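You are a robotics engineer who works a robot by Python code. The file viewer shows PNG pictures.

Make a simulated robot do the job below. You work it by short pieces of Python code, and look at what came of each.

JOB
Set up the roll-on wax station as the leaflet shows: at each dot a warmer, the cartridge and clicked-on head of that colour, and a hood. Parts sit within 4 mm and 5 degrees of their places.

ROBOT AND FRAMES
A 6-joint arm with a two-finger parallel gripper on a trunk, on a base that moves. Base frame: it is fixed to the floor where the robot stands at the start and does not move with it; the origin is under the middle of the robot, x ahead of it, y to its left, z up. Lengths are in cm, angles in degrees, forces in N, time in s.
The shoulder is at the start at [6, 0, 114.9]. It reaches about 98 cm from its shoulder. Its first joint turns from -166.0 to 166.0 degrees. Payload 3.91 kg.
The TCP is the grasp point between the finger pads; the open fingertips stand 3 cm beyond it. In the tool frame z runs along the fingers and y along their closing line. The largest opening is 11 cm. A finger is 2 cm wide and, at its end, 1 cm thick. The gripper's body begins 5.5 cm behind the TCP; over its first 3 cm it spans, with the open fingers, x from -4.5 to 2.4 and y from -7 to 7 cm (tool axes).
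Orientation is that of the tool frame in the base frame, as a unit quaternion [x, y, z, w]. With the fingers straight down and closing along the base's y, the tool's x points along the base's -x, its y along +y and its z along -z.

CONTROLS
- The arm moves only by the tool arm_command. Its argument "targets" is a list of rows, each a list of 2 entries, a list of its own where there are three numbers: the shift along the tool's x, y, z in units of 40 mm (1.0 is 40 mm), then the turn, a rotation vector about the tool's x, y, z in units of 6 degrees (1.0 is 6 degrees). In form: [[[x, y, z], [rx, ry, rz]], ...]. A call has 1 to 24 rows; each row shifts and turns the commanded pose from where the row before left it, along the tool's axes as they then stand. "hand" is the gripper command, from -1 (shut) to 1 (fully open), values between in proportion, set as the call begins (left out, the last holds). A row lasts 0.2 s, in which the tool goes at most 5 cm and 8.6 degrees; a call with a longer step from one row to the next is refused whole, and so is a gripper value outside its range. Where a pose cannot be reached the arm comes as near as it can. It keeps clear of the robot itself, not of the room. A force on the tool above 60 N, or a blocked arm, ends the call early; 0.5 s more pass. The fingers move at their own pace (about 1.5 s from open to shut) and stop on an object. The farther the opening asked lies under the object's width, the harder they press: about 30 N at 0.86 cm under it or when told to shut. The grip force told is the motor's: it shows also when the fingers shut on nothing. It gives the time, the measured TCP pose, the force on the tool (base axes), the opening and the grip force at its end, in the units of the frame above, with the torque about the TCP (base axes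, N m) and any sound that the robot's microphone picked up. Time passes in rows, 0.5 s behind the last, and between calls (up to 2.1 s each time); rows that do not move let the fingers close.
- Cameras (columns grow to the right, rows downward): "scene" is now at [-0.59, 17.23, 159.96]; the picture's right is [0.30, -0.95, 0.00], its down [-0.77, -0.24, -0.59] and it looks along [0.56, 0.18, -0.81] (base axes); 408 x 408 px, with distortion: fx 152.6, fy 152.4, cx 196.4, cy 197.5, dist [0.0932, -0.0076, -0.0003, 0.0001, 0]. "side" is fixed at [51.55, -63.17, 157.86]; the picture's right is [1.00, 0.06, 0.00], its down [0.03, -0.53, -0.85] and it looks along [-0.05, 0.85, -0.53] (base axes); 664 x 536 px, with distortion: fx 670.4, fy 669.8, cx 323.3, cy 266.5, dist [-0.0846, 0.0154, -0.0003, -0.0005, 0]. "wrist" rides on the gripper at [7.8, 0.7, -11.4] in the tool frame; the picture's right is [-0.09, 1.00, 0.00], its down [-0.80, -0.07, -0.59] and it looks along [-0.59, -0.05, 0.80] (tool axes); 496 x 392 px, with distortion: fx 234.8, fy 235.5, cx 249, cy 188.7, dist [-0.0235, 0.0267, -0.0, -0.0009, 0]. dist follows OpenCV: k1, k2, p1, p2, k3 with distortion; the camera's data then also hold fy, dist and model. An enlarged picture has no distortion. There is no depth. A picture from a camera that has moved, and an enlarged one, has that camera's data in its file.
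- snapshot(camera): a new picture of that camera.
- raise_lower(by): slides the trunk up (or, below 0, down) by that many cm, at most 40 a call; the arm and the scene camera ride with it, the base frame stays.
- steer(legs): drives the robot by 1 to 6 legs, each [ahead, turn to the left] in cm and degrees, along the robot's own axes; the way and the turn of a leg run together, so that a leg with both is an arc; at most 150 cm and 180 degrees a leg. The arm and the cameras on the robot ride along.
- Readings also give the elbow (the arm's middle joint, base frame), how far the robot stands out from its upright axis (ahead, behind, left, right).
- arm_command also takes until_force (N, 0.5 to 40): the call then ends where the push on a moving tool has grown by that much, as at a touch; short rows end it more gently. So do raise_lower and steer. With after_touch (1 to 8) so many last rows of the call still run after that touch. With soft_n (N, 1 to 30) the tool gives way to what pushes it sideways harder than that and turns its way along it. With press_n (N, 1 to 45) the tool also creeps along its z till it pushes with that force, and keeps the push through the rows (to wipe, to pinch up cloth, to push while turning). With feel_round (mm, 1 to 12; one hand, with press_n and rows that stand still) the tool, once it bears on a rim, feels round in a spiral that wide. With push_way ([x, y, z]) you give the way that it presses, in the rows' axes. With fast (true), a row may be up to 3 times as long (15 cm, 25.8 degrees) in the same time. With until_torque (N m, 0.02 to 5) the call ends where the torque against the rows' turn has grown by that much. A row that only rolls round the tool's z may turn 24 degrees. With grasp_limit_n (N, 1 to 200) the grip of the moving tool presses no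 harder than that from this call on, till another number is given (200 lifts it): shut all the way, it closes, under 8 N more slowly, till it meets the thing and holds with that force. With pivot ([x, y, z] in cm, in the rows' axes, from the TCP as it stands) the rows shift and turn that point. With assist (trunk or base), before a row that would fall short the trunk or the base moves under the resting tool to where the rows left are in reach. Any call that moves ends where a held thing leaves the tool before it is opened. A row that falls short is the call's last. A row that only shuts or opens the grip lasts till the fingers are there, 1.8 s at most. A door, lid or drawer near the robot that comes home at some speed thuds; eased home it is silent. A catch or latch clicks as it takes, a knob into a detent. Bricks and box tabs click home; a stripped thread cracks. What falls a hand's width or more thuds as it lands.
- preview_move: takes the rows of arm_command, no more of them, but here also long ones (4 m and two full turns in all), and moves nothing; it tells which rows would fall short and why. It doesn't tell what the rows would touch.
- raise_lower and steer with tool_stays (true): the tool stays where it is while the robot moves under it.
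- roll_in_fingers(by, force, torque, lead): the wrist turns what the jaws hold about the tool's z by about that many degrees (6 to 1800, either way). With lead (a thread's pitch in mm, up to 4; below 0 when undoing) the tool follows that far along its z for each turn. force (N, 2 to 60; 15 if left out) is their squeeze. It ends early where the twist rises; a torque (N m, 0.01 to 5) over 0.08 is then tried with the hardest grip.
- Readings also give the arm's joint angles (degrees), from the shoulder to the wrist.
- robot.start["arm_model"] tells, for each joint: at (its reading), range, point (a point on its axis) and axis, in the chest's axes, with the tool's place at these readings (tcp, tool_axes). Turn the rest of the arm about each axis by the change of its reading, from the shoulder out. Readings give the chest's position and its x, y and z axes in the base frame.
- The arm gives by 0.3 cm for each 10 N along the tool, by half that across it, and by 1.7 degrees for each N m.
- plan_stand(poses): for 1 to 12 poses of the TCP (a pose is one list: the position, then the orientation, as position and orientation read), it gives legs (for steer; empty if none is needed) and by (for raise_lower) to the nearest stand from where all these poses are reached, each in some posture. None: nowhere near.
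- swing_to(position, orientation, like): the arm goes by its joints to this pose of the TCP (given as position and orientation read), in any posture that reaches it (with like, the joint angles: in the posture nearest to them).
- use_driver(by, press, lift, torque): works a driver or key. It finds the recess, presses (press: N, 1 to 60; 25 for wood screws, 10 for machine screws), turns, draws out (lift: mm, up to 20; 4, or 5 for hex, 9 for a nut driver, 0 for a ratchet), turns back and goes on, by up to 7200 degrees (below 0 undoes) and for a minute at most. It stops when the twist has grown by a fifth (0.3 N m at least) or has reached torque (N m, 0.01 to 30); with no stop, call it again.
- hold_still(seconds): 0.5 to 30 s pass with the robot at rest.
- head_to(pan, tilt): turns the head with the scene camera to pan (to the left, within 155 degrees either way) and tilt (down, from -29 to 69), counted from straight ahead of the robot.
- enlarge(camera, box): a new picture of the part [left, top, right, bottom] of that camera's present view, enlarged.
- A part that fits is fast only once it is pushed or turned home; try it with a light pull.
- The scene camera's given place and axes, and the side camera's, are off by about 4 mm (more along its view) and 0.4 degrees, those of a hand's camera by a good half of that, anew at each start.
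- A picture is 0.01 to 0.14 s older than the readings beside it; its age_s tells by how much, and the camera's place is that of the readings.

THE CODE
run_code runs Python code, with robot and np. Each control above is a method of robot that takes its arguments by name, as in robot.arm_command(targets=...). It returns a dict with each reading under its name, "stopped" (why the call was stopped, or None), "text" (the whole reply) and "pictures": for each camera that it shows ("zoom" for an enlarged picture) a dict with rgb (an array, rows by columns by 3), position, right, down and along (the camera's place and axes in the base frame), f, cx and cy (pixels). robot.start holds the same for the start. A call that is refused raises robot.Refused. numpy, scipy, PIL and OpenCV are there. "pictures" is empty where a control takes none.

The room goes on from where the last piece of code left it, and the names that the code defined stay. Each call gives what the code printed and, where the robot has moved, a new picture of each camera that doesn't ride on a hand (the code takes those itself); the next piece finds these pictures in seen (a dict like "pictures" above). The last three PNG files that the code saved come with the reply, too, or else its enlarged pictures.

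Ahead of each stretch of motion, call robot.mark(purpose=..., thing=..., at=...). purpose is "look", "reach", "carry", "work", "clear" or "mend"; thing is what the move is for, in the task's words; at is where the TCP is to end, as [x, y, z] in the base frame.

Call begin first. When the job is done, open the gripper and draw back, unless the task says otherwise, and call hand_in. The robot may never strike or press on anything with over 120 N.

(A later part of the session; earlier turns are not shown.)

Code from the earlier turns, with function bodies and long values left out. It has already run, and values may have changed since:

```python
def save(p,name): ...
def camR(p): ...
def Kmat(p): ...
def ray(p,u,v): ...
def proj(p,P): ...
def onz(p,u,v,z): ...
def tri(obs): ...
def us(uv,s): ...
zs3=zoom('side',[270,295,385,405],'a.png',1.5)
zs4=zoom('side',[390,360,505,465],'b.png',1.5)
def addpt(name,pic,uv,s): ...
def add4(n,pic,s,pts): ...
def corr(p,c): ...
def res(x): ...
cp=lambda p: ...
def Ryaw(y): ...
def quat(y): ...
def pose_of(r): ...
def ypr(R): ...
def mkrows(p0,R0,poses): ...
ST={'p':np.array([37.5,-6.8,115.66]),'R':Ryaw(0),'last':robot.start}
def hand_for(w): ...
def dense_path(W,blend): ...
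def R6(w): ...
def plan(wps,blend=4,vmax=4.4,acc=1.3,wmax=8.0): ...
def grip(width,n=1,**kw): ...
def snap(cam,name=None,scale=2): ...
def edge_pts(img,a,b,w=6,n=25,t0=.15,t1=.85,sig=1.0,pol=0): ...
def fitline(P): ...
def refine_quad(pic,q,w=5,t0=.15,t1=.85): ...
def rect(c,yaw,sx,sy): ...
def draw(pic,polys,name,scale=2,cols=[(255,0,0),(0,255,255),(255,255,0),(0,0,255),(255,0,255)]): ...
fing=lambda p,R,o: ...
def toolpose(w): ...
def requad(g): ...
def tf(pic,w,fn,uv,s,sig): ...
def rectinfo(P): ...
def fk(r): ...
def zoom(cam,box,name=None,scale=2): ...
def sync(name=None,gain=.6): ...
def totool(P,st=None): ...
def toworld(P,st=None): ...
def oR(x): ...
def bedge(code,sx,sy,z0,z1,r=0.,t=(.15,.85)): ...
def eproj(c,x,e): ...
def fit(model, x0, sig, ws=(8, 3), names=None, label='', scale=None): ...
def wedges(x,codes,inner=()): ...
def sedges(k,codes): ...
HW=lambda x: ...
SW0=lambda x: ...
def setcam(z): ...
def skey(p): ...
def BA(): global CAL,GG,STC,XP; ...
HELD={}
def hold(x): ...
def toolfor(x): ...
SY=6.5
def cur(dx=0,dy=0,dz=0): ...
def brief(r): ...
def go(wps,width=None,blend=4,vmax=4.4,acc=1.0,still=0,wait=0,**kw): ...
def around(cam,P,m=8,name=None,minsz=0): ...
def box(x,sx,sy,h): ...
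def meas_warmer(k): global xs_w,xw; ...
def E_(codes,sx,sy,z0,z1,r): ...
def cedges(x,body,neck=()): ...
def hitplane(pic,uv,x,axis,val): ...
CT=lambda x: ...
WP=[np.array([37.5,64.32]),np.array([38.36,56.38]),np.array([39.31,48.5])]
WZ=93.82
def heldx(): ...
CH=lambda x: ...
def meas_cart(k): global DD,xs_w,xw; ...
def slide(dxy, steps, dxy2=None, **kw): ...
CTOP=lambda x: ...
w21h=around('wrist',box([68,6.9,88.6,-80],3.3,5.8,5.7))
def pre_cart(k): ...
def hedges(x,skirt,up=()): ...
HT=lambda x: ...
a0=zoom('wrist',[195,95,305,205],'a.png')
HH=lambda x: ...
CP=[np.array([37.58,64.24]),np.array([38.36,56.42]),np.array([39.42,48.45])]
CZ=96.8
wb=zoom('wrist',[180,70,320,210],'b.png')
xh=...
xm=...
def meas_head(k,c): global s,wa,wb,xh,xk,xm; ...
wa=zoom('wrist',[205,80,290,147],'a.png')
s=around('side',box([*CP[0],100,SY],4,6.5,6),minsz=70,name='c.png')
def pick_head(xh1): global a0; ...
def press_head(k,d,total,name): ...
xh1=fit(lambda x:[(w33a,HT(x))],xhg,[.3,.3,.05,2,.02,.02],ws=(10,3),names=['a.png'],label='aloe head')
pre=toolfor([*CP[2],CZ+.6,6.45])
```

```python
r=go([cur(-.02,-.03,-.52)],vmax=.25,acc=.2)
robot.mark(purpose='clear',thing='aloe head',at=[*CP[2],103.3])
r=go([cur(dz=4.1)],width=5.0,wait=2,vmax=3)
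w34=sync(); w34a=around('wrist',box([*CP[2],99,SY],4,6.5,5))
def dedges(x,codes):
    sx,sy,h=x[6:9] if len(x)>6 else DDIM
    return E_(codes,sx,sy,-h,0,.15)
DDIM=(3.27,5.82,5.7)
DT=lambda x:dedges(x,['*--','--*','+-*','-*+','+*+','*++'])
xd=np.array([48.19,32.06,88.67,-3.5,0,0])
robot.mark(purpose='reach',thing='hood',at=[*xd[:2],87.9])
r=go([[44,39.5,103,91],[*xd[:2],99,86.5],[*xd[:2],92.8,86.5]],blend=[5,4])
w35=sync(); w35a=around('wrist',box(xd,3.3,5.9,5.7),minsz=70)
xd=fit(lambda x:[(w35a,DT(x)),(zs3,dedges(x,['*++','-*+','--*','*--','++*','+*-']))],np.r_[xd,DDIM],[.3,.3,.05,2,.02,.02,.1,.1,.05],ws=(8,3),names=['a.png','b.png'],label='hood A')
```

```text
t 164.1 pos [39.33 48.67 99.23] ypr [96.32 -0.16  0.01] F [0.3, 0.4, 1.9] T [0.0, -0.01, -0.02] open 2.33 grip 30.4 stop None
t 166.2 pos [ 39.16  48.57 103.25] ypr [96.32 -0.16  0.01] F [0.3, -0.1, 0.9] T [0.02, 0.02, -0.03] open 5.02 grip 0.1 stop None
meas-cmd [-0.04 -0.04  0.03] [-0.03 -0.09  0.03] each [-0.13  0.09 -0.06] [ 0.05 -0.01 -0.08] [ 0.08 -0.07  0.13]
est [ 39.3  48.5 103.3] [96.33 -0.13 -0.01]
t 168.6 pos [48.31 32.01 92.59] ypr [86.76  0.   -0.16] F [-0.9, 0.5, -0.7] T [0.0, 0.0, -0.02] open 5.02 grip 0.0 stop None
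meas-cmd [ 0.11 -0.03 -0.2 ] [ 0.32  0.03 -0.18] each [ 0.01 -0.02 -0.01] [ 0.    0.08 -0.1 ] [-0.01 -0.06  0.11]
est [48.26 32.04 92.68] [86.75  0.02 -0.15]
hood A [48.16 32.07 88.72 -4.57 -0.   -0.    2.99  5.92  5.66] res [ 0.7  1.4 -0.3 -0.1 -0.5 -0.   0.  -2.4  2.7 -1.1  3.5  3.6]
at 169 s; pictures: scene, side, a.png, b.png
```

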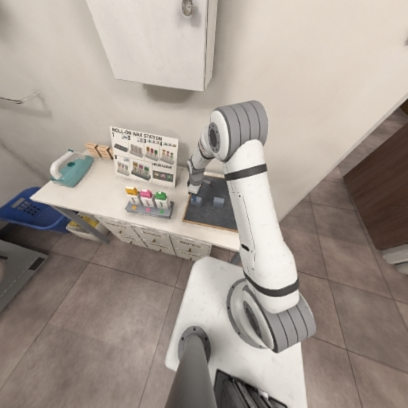

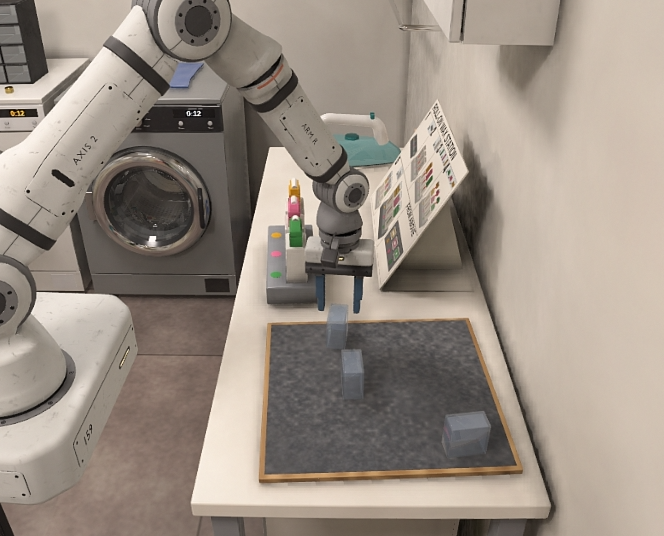

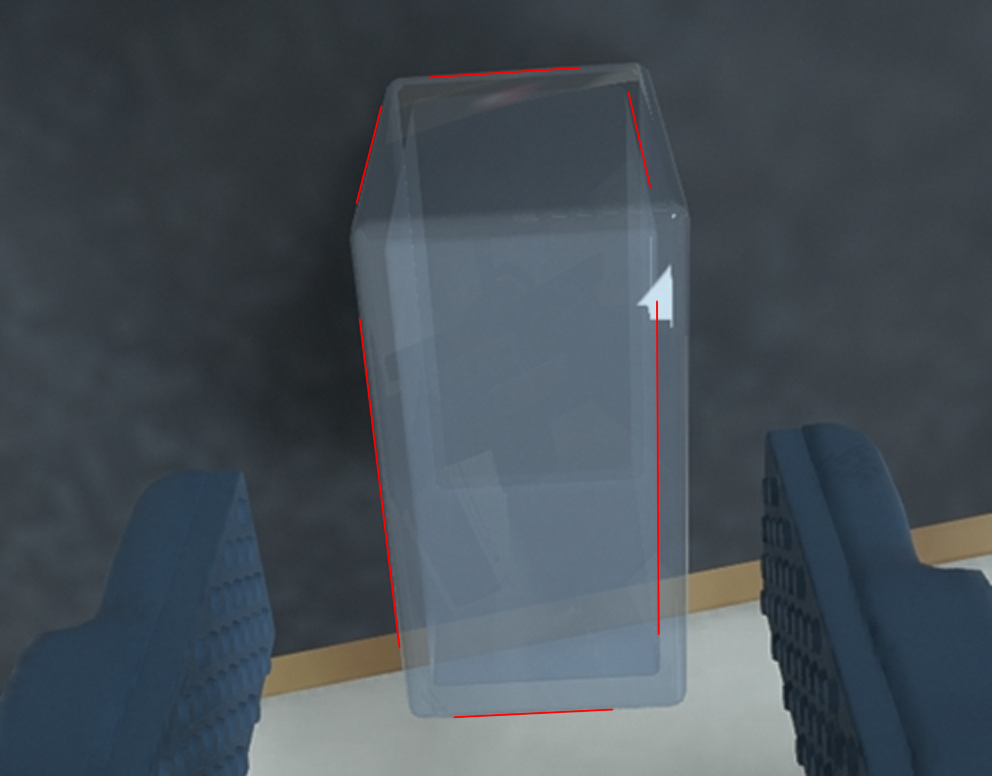

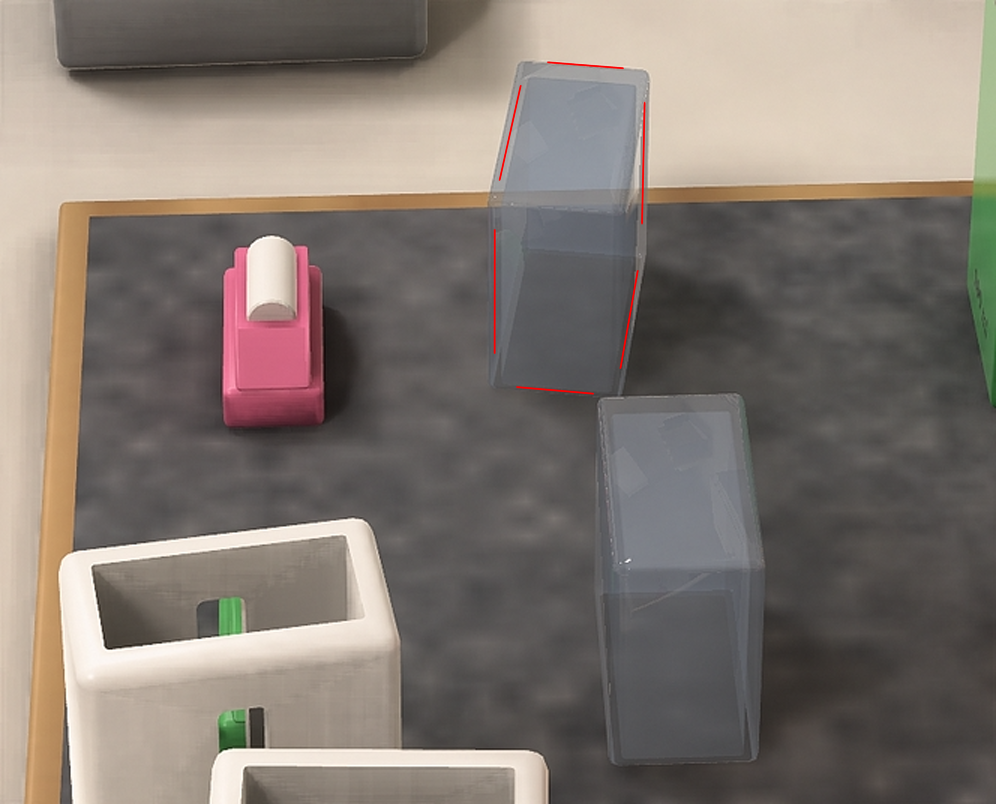

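```python
DDIM=(3.28,5.9,5.68)
P=[onz(cp(w35a),*us(u,2),88.6) for u in [(686,706),(411,718),(351,230),(689,211)]]; info=rectinfo(P); print(*info)
xd=fit(lambda x:[(w35a,DT(x))],np.r_[info[0][:2],88.7,-3.5,0,0],[.3,.3,.05,2,.02,.02],ws=(3,2),names=['a.png'],label='hood A')
assert np.linalg.norm(xd[:2]-info[0][:2])<.12
def pick_hood(xd):
    global a0
    t=ST['p'][:2]+.75*(xd[:2]-ST['p'][:2])
    r=go([np.r_[t,91.5,ypr(ST['R'])],np.r_[t,87.9,ypr(ST['R'])]],blend=.8,vmax=1.8,acc=.6)
    sync(gain=.7); r=grip(0,n=2,grasp_limit_n=18); assert 3.05<r['opening']<3.5
    hold(np.r_[ST['p'][:2],88.66,ypr(ST['R'])[0]-90.1,0,0]); HELD['p'][0]=totool(xd[:3])[0]; a0=zoom('wrist',[180,85,320,225])
    xh=fit(lambda x:[(a0,DH(x))],heldx(),[.3,.3,.03,.1,.02,.02],ws=(4,2.5),label='held',names=['b.png']); hold(xh); print(HELD['p'])
DH=lambda x:dedges(x,['*--','--*','+-*'])
pick_hood(xd)
```

```text
[47.99 32.14 88.6 ] size 3.27 5.82 yaw -4.8 -4.5
hood A [47.99 32.06 88.76 -4.5   0.   -0.  ] res [ 0.1 -0.2  0.2 -0.1  0.2 -0.3]
t 170.1 pos [48.12 32.19 87.92] ypr [86.76  0.   -0.  ] F [0.6, -0.2, 0.8] T [-0.02, -0.01, 0.0] open 5.02 grip 0.0 stop None
meas-cmd [0.03 0.1  0.02] [ 0.04 -0.03  0.05] each [0.03 0.03 0.  ] [-0.05  0.06 -0.03] [ 0.02 -0.09  0.03]
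est [48.08 32.13 87.91] [86.79 -0.   -0.1 ]
t 171.5 pos [48.07 32.18 87.91] ypr [86.76  0.   -0.  ] F [0.7, 0.0, 0.2] T [-0.05, 0.03, 0.0] open 3.27 grip 17.8 stop None
    {'mean force': [-0.01, -0.25, 0.07]}
held [48.04 32.05 88.67 -3.32 -0.    0.  ] res [-0.4 -0.5  0.5]
[ 0.08  0.03 -0.76]
at 172 s; pictures: scene, side, a.png, b.png
```

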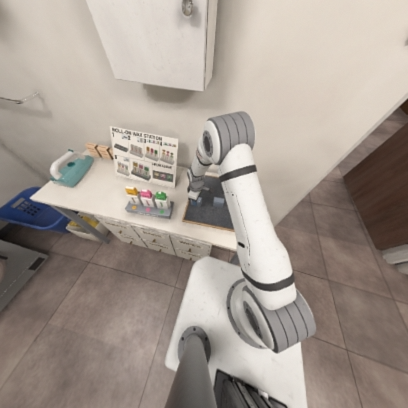

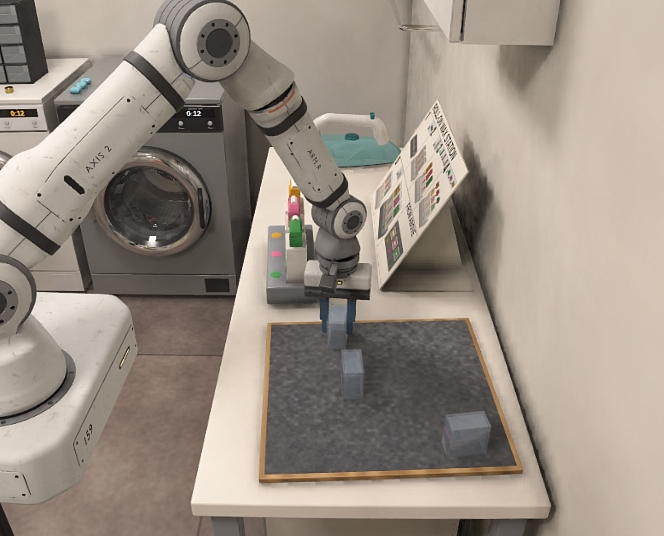

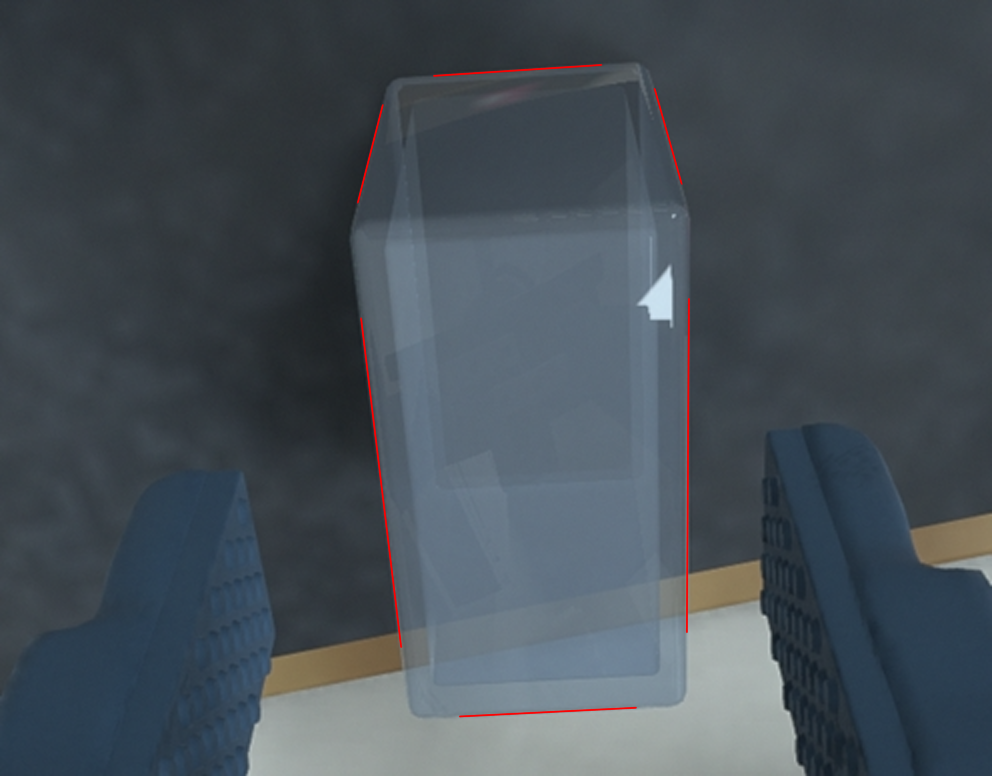

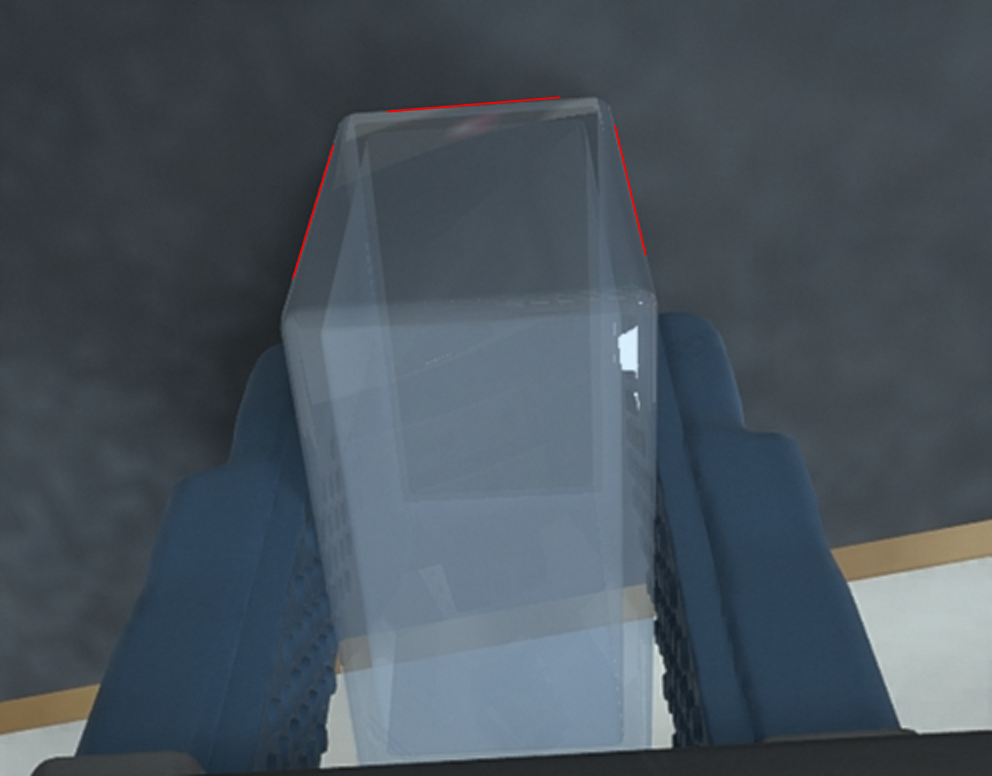

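```python
def meas_hood(k,c):
    global wa,wb,s,xh,xm,xk
    sync(gain=.5)
    wa=zoom('wrist',[200,60,295,135]); s=around('side',box([*CP[k],103,SY],4,6.5,9),minsz=70)
    xh=heldx()
    xm=fit(lambda x:[(wa,wedges(x,[('-*+',(.03,.35)),('+*+',(.03,.35))],['*-+']))],[*WP[k],WZ,SY,0,0],[.3,.3,.1,.3,.02,.02],ws=(10,2.5),label='warmer')
    xk=np.r_[xm[:3]+oR(xm)@np.r_[c,2.97],SY,0,0]; b=xh[:3]+oR(xh)@[0,0,-5.68]
    print('hood',xh,'to go',xk[:3]-b,'down',b[2]-xm[2])
    xhd=xk-[0,0,.78,0,0,0]
    cc=cp(wa); draw(wa,[eproj(cc,xk,e) for e in cedges(xk,[('--*',(.83,.97)),('+-*',(.83,.97))])]+[eproj(cc,xhd,e) for e in hedges(xhd,['*--'])]+[eproj(cc,xh,e) for e in DH(xh)],'a.png',cols=[(255,0,0)])
    draw(s,[],'c.png',1.5)
pre=toolfor([37.58,64.25,99.3+5.68,6.5]); print(pre)
robot.mark(purpose='carry',thing='hood',at=[*CP[0],98.7])
r=go([[48,32.8,101,87],[44,48,106.8,92.5],pre+[0,0,2.6,0,0,0],pre],blend=[6,5,2.3],acc=.7,vmax=4)
meas_hood(0,[.07,-.08])
```

```text
[ 37.61  64.33 104.22  96.61  -0.02  -0.1 ]
t 175.6 pos [ 37.75  64.38 104.3 ] ypr [96.32  0.15 -0.17] F [0.1, -0.2, -0.1] T [-0.06, 0.01, -0.01] open 3.26 grip 18.1 stop None
meas-cmd [0.09 0.02 0.13] [-0.26  0.18 -0.17] each [ 0.06  0.03 -0.05] [0.01 0.04 0.01] [-0.06 -0.08  0.04]
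est [ 37.65  64.34 104.28] [96.42  0.11 -0.22]
warmer [37.48 64.23 93.75  6.55 -0.    0.  ] res [ 0.3 -0.3 -0. ]
hood [ 37.63  64.26 105.04   6.32   0.13  -0.12] to go [-0.05 -0.09 -2.64] down 5.61074887887122
at 176 s; pictures: scene, side, a.png, c.png
```

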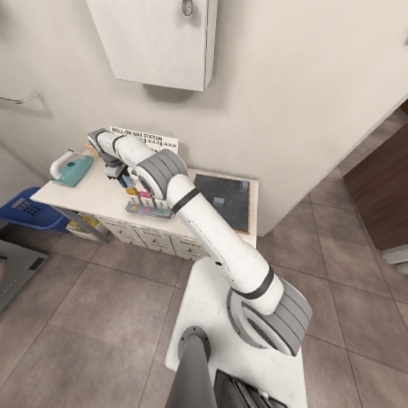

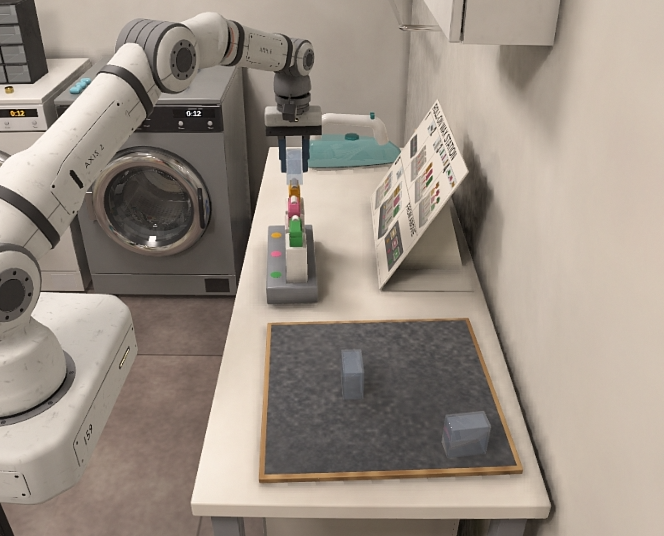

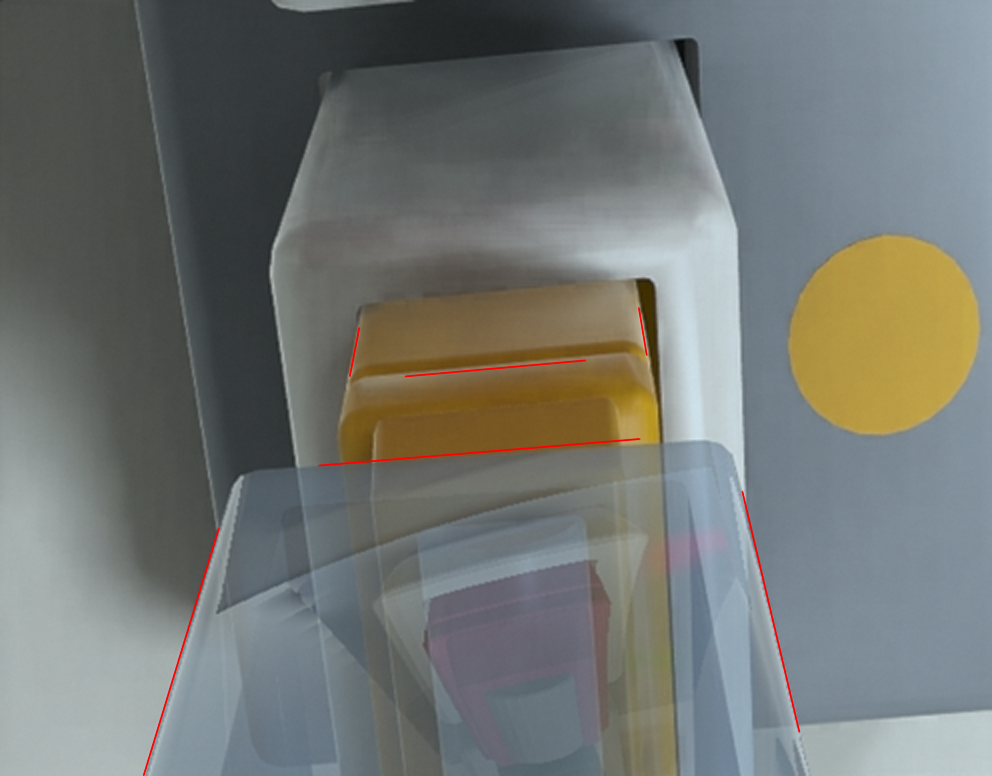

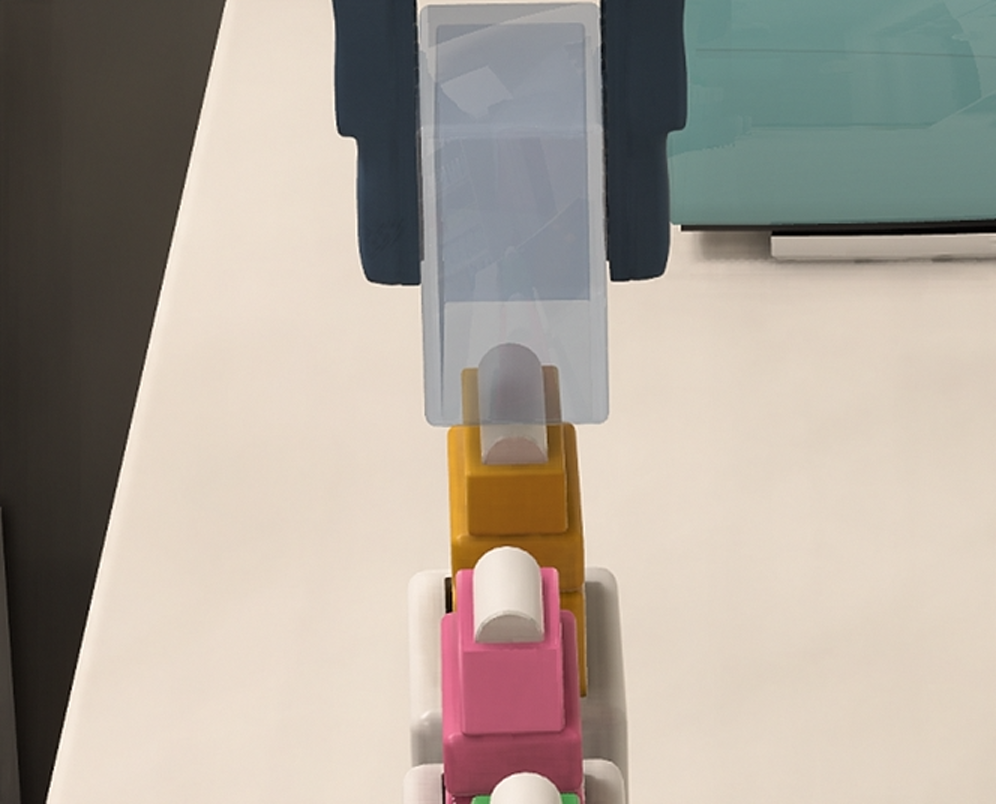

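```python
DS=[.2,.35,.45,.45,.4,.35,.35,.4,.5,.5,.5,.45,.35,.25,.2,.15,.12]; print(sum(DS))
r=slide([-.04,-.06],DS,until_force=5); print(heldx()[2]-5.68)
zoom('wrist',[200,60,295,135],'a.png'); around('side',box([*CP[0],100,SY],4,6.5,9),minsz=70,name='c.png');
```

```text
5.97
t 179.7 pos [37.65 64.42 98.76] ypr [96.49 -0.02 -0.32] F [-0.4, -0.3, 0.8] T [0.02, -0.01, -0.03] open 3.26 grip 17.2 stop stopped in row 17: the force on the tool changed by as much as was ask
93.84017634487762
at 180 s; pictures: scene, side, a.png, c.png
```

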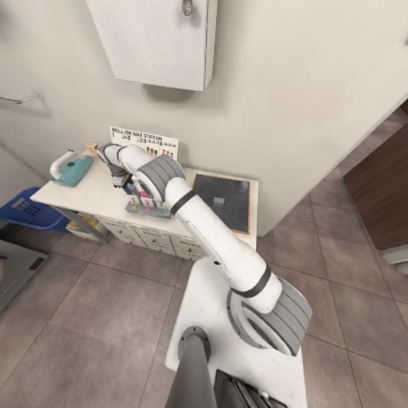

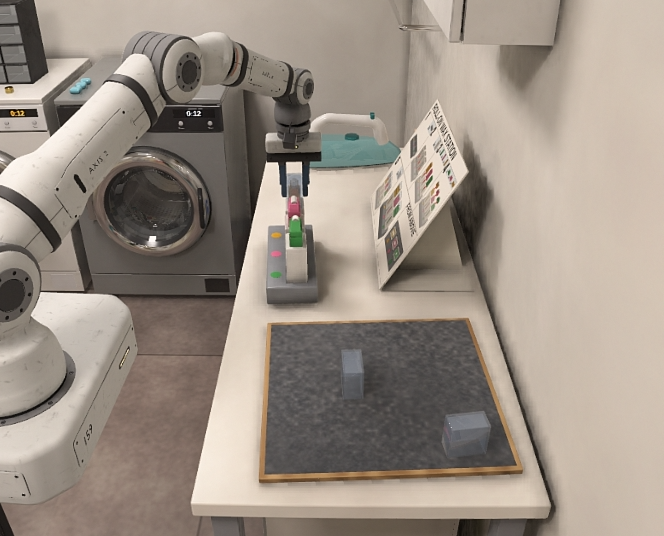

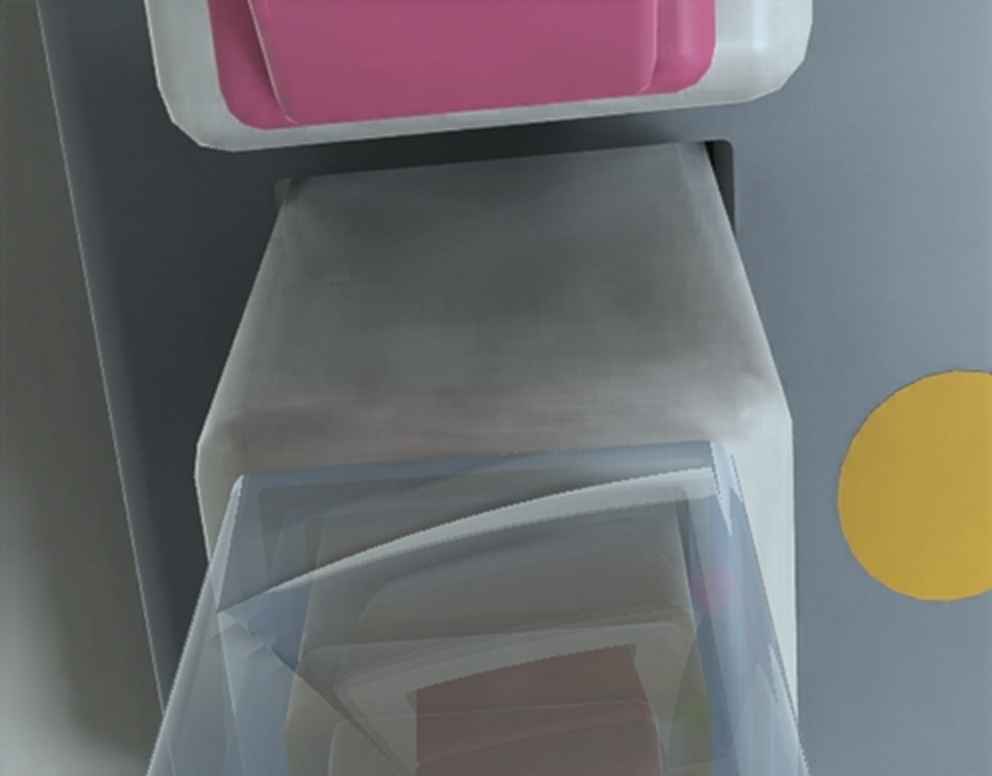

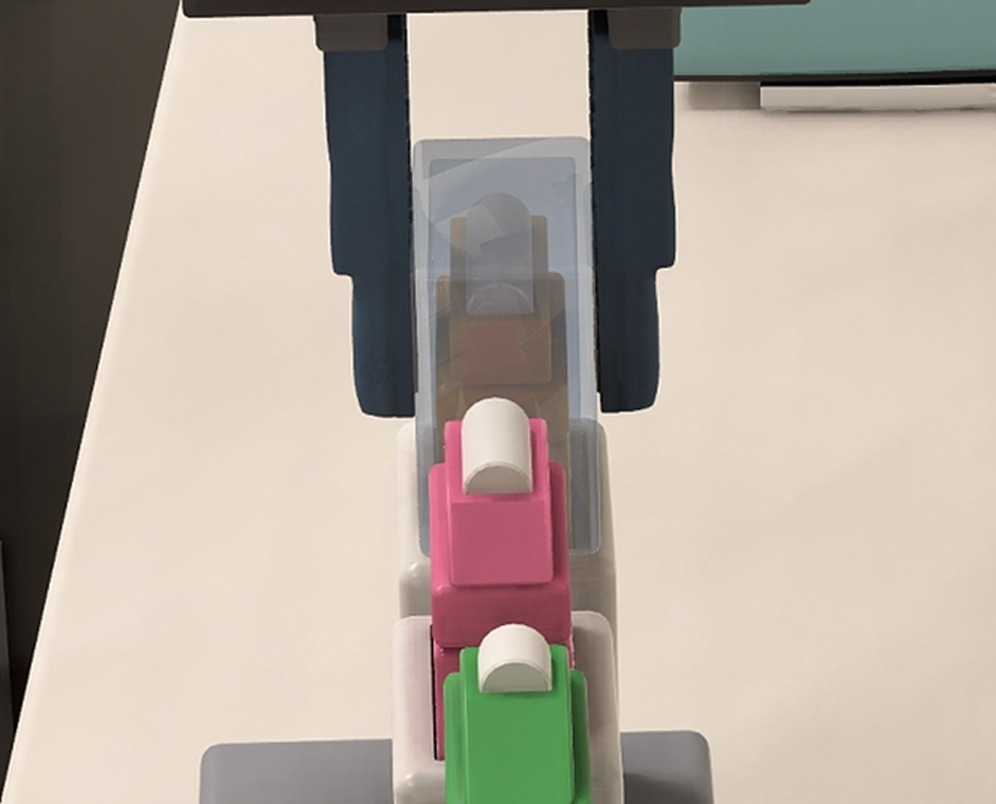

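```python
robot.mark(purpose='clear',thing='hood',at=[*CP[0],104])
r=go([cur(dz=5.2)],width=5.0,wait=2,vmax=3)
sync()
xd=np.array([51.03,19.33,88.7,5.3,0,0])
robot.mark(purpose='reach',thing='hood',at=[*xd[:2],87.9])
r=go([[45,39.5,104,96],[*xd[:2],99,95.3],[*xd[:2],92.8,95.3]],blend=[6,5])
w36=sync(); w36a=around('wrist',box(xd,3.3,5.9,5.7),minsz=70)
xd=fit(lambda x:[(w36a,DT(x))],xd,[.3,.3,.05,2,.02,.02],ws=(6,2.5),names=['a.png'],label='hood B')
```

```text
t 181.9 pos [ 37.76  64.28 104.01] ypr [96.49 -0.02 -0.32] F [0.2, -0.1, 0.6] T [0.0, 0.0, 0.03] open 4.96 grip 0.0 stop None
meas-cmd [0.1  0.02 0.04] [ 0.04 -0.09 -0.02] each [ 0.05 -0.02  0.01] [ 0.01  0.09 -0.06] [-0.06 -0.07  0.05]
est [ 37.67  64.29 103.99] [96.46  0.04 -0.23]
t 185.7 pos [50.83 19.45 92.44] ypr [95.27 -0.08  0.08] F [-0.7, 0.1, 0.0] T [0.01, 0.0, 0.01] open 4.96 grip 0.0 stop None
meas-cmd [-0.14  0.11 -0.3 ] [ 0.02 -0.02  0.02] each [-0.06  0.01 -0.06] [ 0.13  0.03 -0.04] [-0.07 -0.04  0.11]
est [50.95 19.4  92.62] [95.32 -0.02  0.02]
hood B [51.03 19.26 88.77  5.19  0.   -0.  ] res [ 0.2 -0.2  0.2  0.   0.  -0.5]
at 186 s; pictures: scene, side, a.png
```

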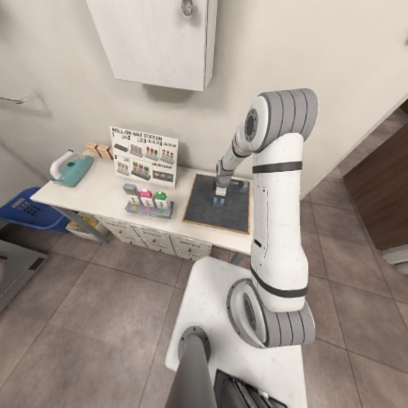

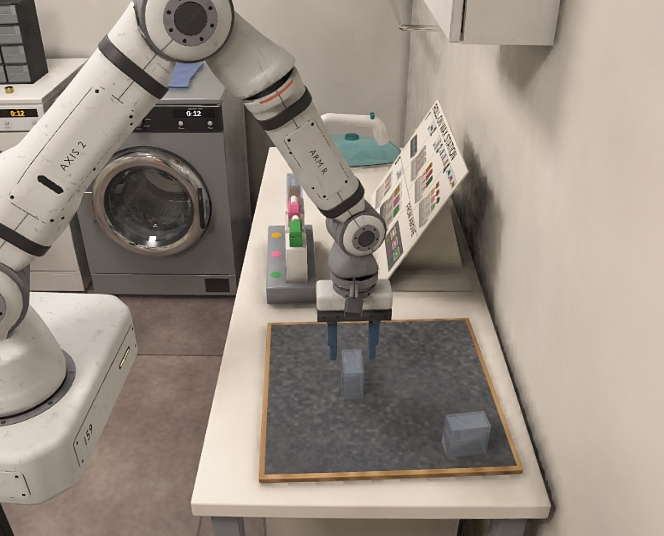

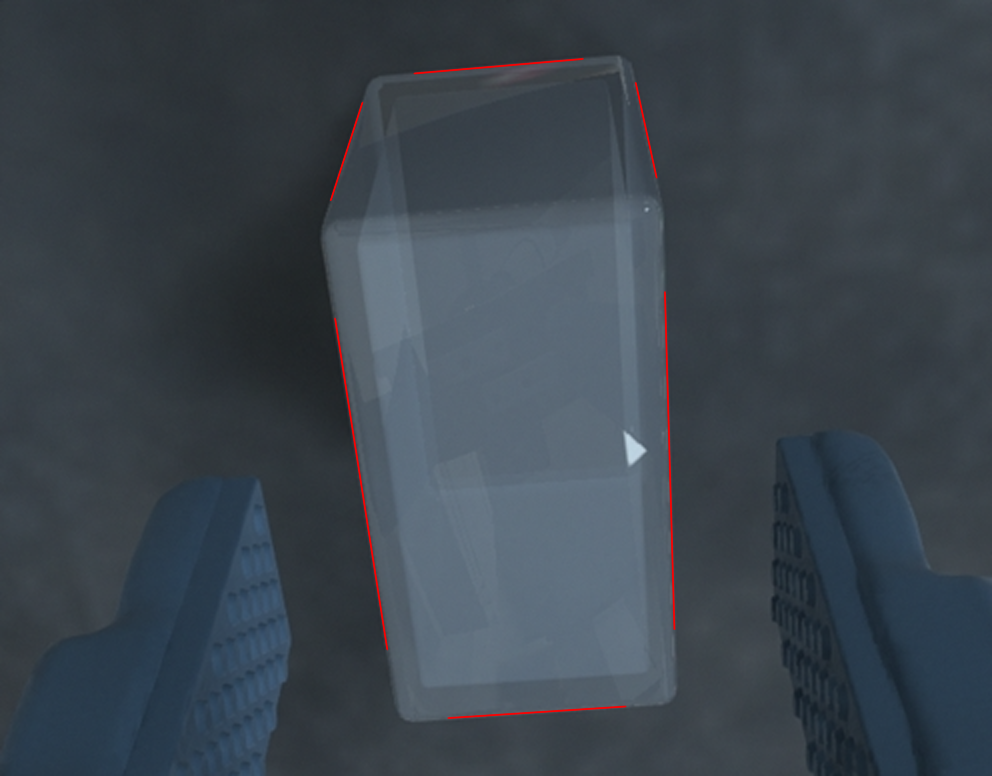

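```python
pick_hood(xd)
pre=toolfor([38.32,56.33,99.3+5.68,6.5]); print(pre)
robot.mark(purpose='carry',thing='hood',at=[*CP[1],98.7])
r=go([[50.8,20,99,95.4],[44,40,106.8,96],pre+[0,0,2.6,0,0,0],pre],blend=[6,5,2.3],acc=.7,vmax=4.2)
meas_hood(1,[-.03,-.06])
```

```text
t 187.3 pos [51.1  19.23 87.89] ypr [95.27 -0.08  0.08] F [-0.2, -0.9, 0.1] T [-0.01, -0.01, 0.01] open 4.96 grip 0.0 stop None
meas-cmd [ 0.07 -0.04 -0.03] [-0.02  0.03  0.01] each [ 0.02 -0.03  0.02] [ 0.06  0.07 -0.06] [-0.07 -0.04  0.04]
est [51.06 19.27 87.88] [95.3   0.    0.03]
t 188.6 pos [51.13 19.23 87.93] ypr [95.27  0.08  0.08] F [-0.4, 0.2, -0.3] T [-0.02, 0.0, -0.02] open 3.28 grip 17.2 stop None
    {'mean force': [-0.15, -0.13, 0.8]}
held [51.04 19.35 88.67  5.19  0.    0.  ] res [-0.1 -0.3  0.3]
[-0.08  0.01 -0.79]
[ 38.34  56.25 104.19  96.6    0.01   0.03]
t 192.8 pos [ 38.41  56.14 104.23] ypr [96.65  0.18  0.31] F [0.0, 0.4, 0.1] T [-0.02, 0.0, 0.0] open 3.28 grip 18.0 stop None
meas-cmd [-0.01 -0.04  0.08] [0.14 0.13 0.28] each [ 0.08 -0.07 -0.05] [-0.02  0.05 -0.01] [-0.07  0.02  0.06]
est [ 38.33  56.23 104.24] [96.7   0.1   0.23]
warmer [38.29 56.26 93.77  6.52  0.    0.  ] res [ 0.2 -0.2  0. ]
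hood [ 38.31  56.31 105.02   6.6    0.09   0.2 ] to go [-0.03 -0.13 -2.6 ] down 5.57424581329937
at 193 s; pictures: scene, side, b.png, a.png, c.png
```

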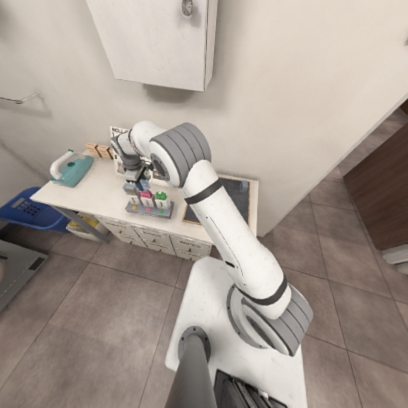

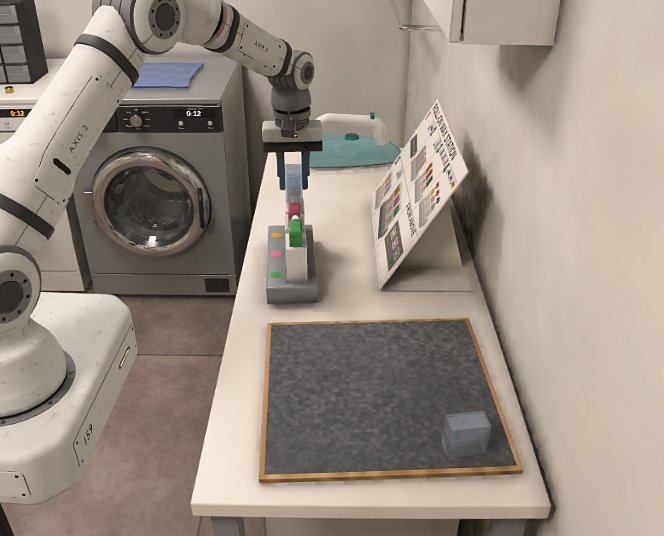

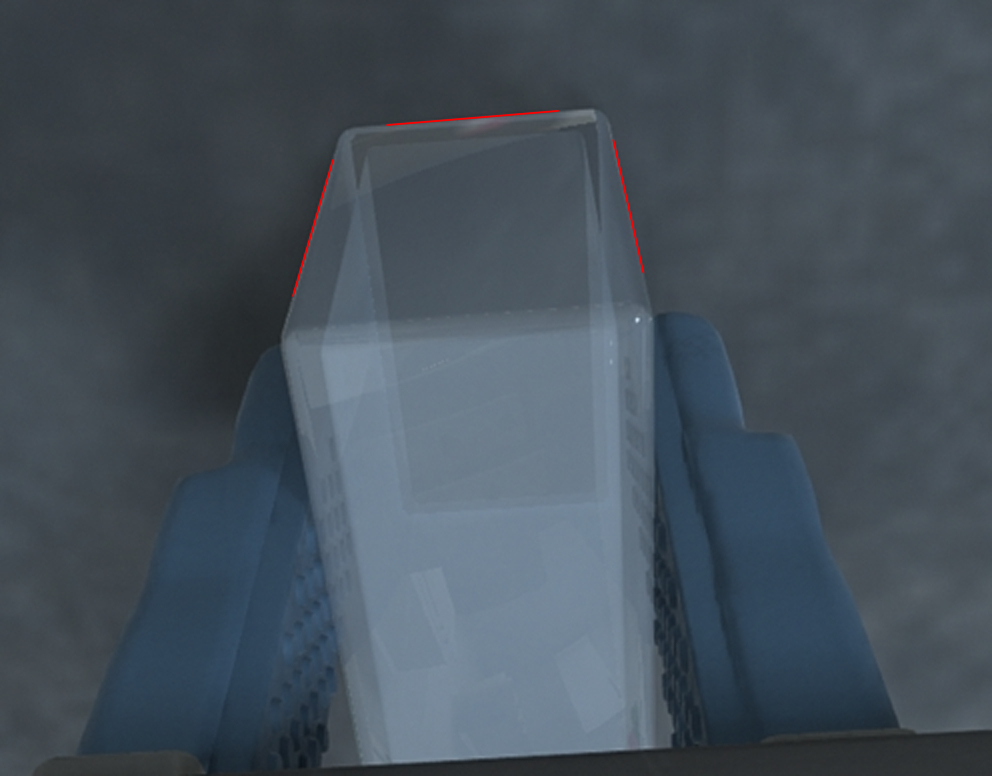

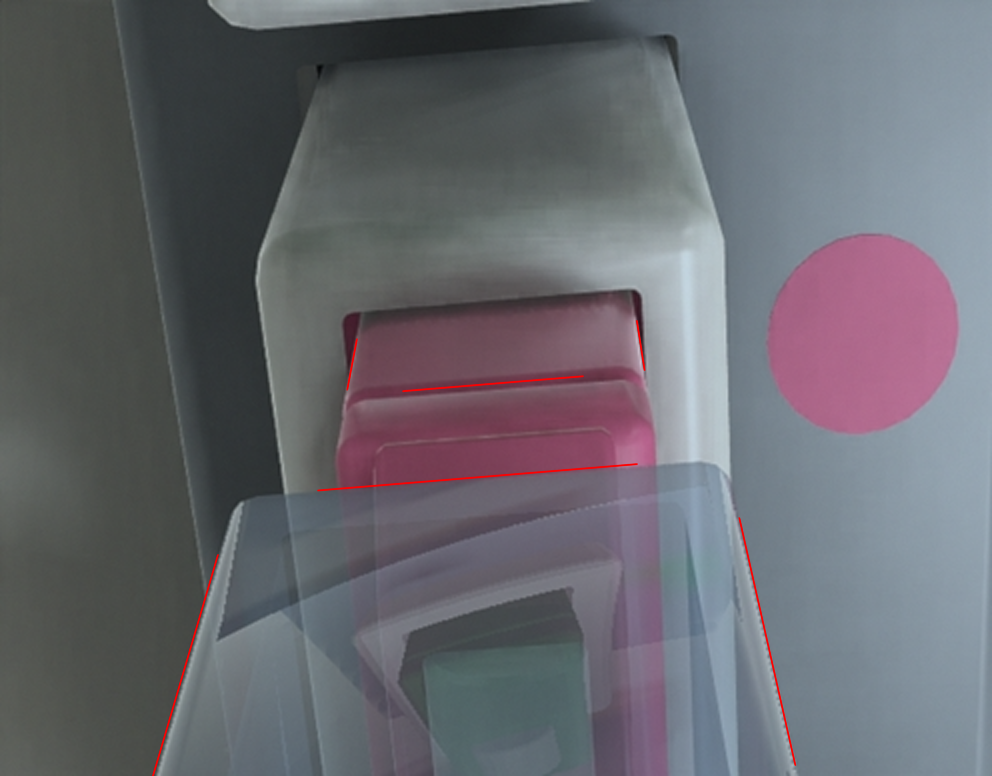

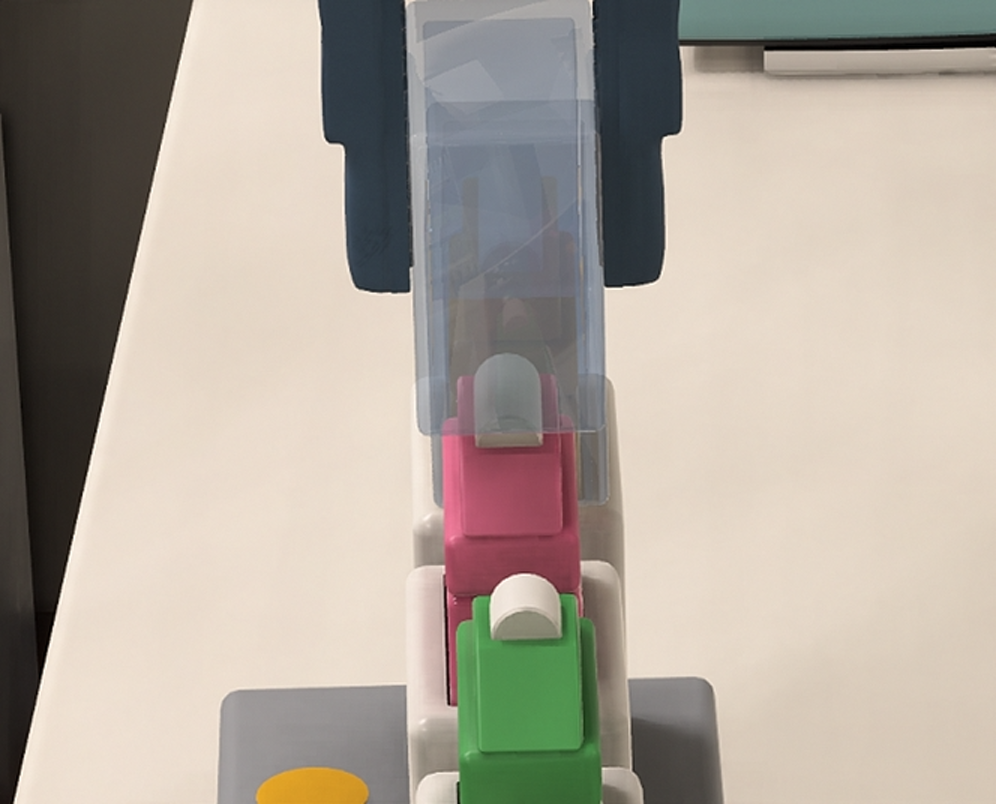

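```python
r=slide([-.02,-.08],DS,until_force=5); print(heldx()[2]-5.68)
around('side',box([*CP[1],100,SY],4,6.5,9),minsz=70,name='c.png');
P=[onz(cp(zs4),*us(u,1.5),88.67) for u in [(477,414),(770,386),(826,502),(528,535)]]; print(*rectinfo(P))
xd=np.r_[np.mean(P,0),-79,0,0]
xd=fit(lambda x:[(zs4,dedges(x,['-*+','*++','++*','+*-','--*','*--']))],xd,[.3,.3,.01,2,.02,.02],ws=(3,2),names=['a.png'],label='hood C')
draw(w21h,[rect(xd[:3],xd[3],3.28,5.9)],'b.png')
```

```text
t 196.7 pos [38.31 56.2  98.81] ypr [96.65  0.18  0.31] F [-0.6, -0.6, 2.0] T [0.0, -0.04, 0.0] open 3.28 grip 17.0 stop stopped in row 17: the force on the tool changed by as much as was ask
93.9153534903185
[67.96  6.94 88.67] size 5.84 3.15 yaw 11.1 11.5
hood C [ 67.95   6.93  88.67 -79.34   0.    -0.  ] res [-0.8 -0.7  0.2  2.  -0.   0.5]
at 197 s; pictures: scene, side, c.png, a.png, b.png
```

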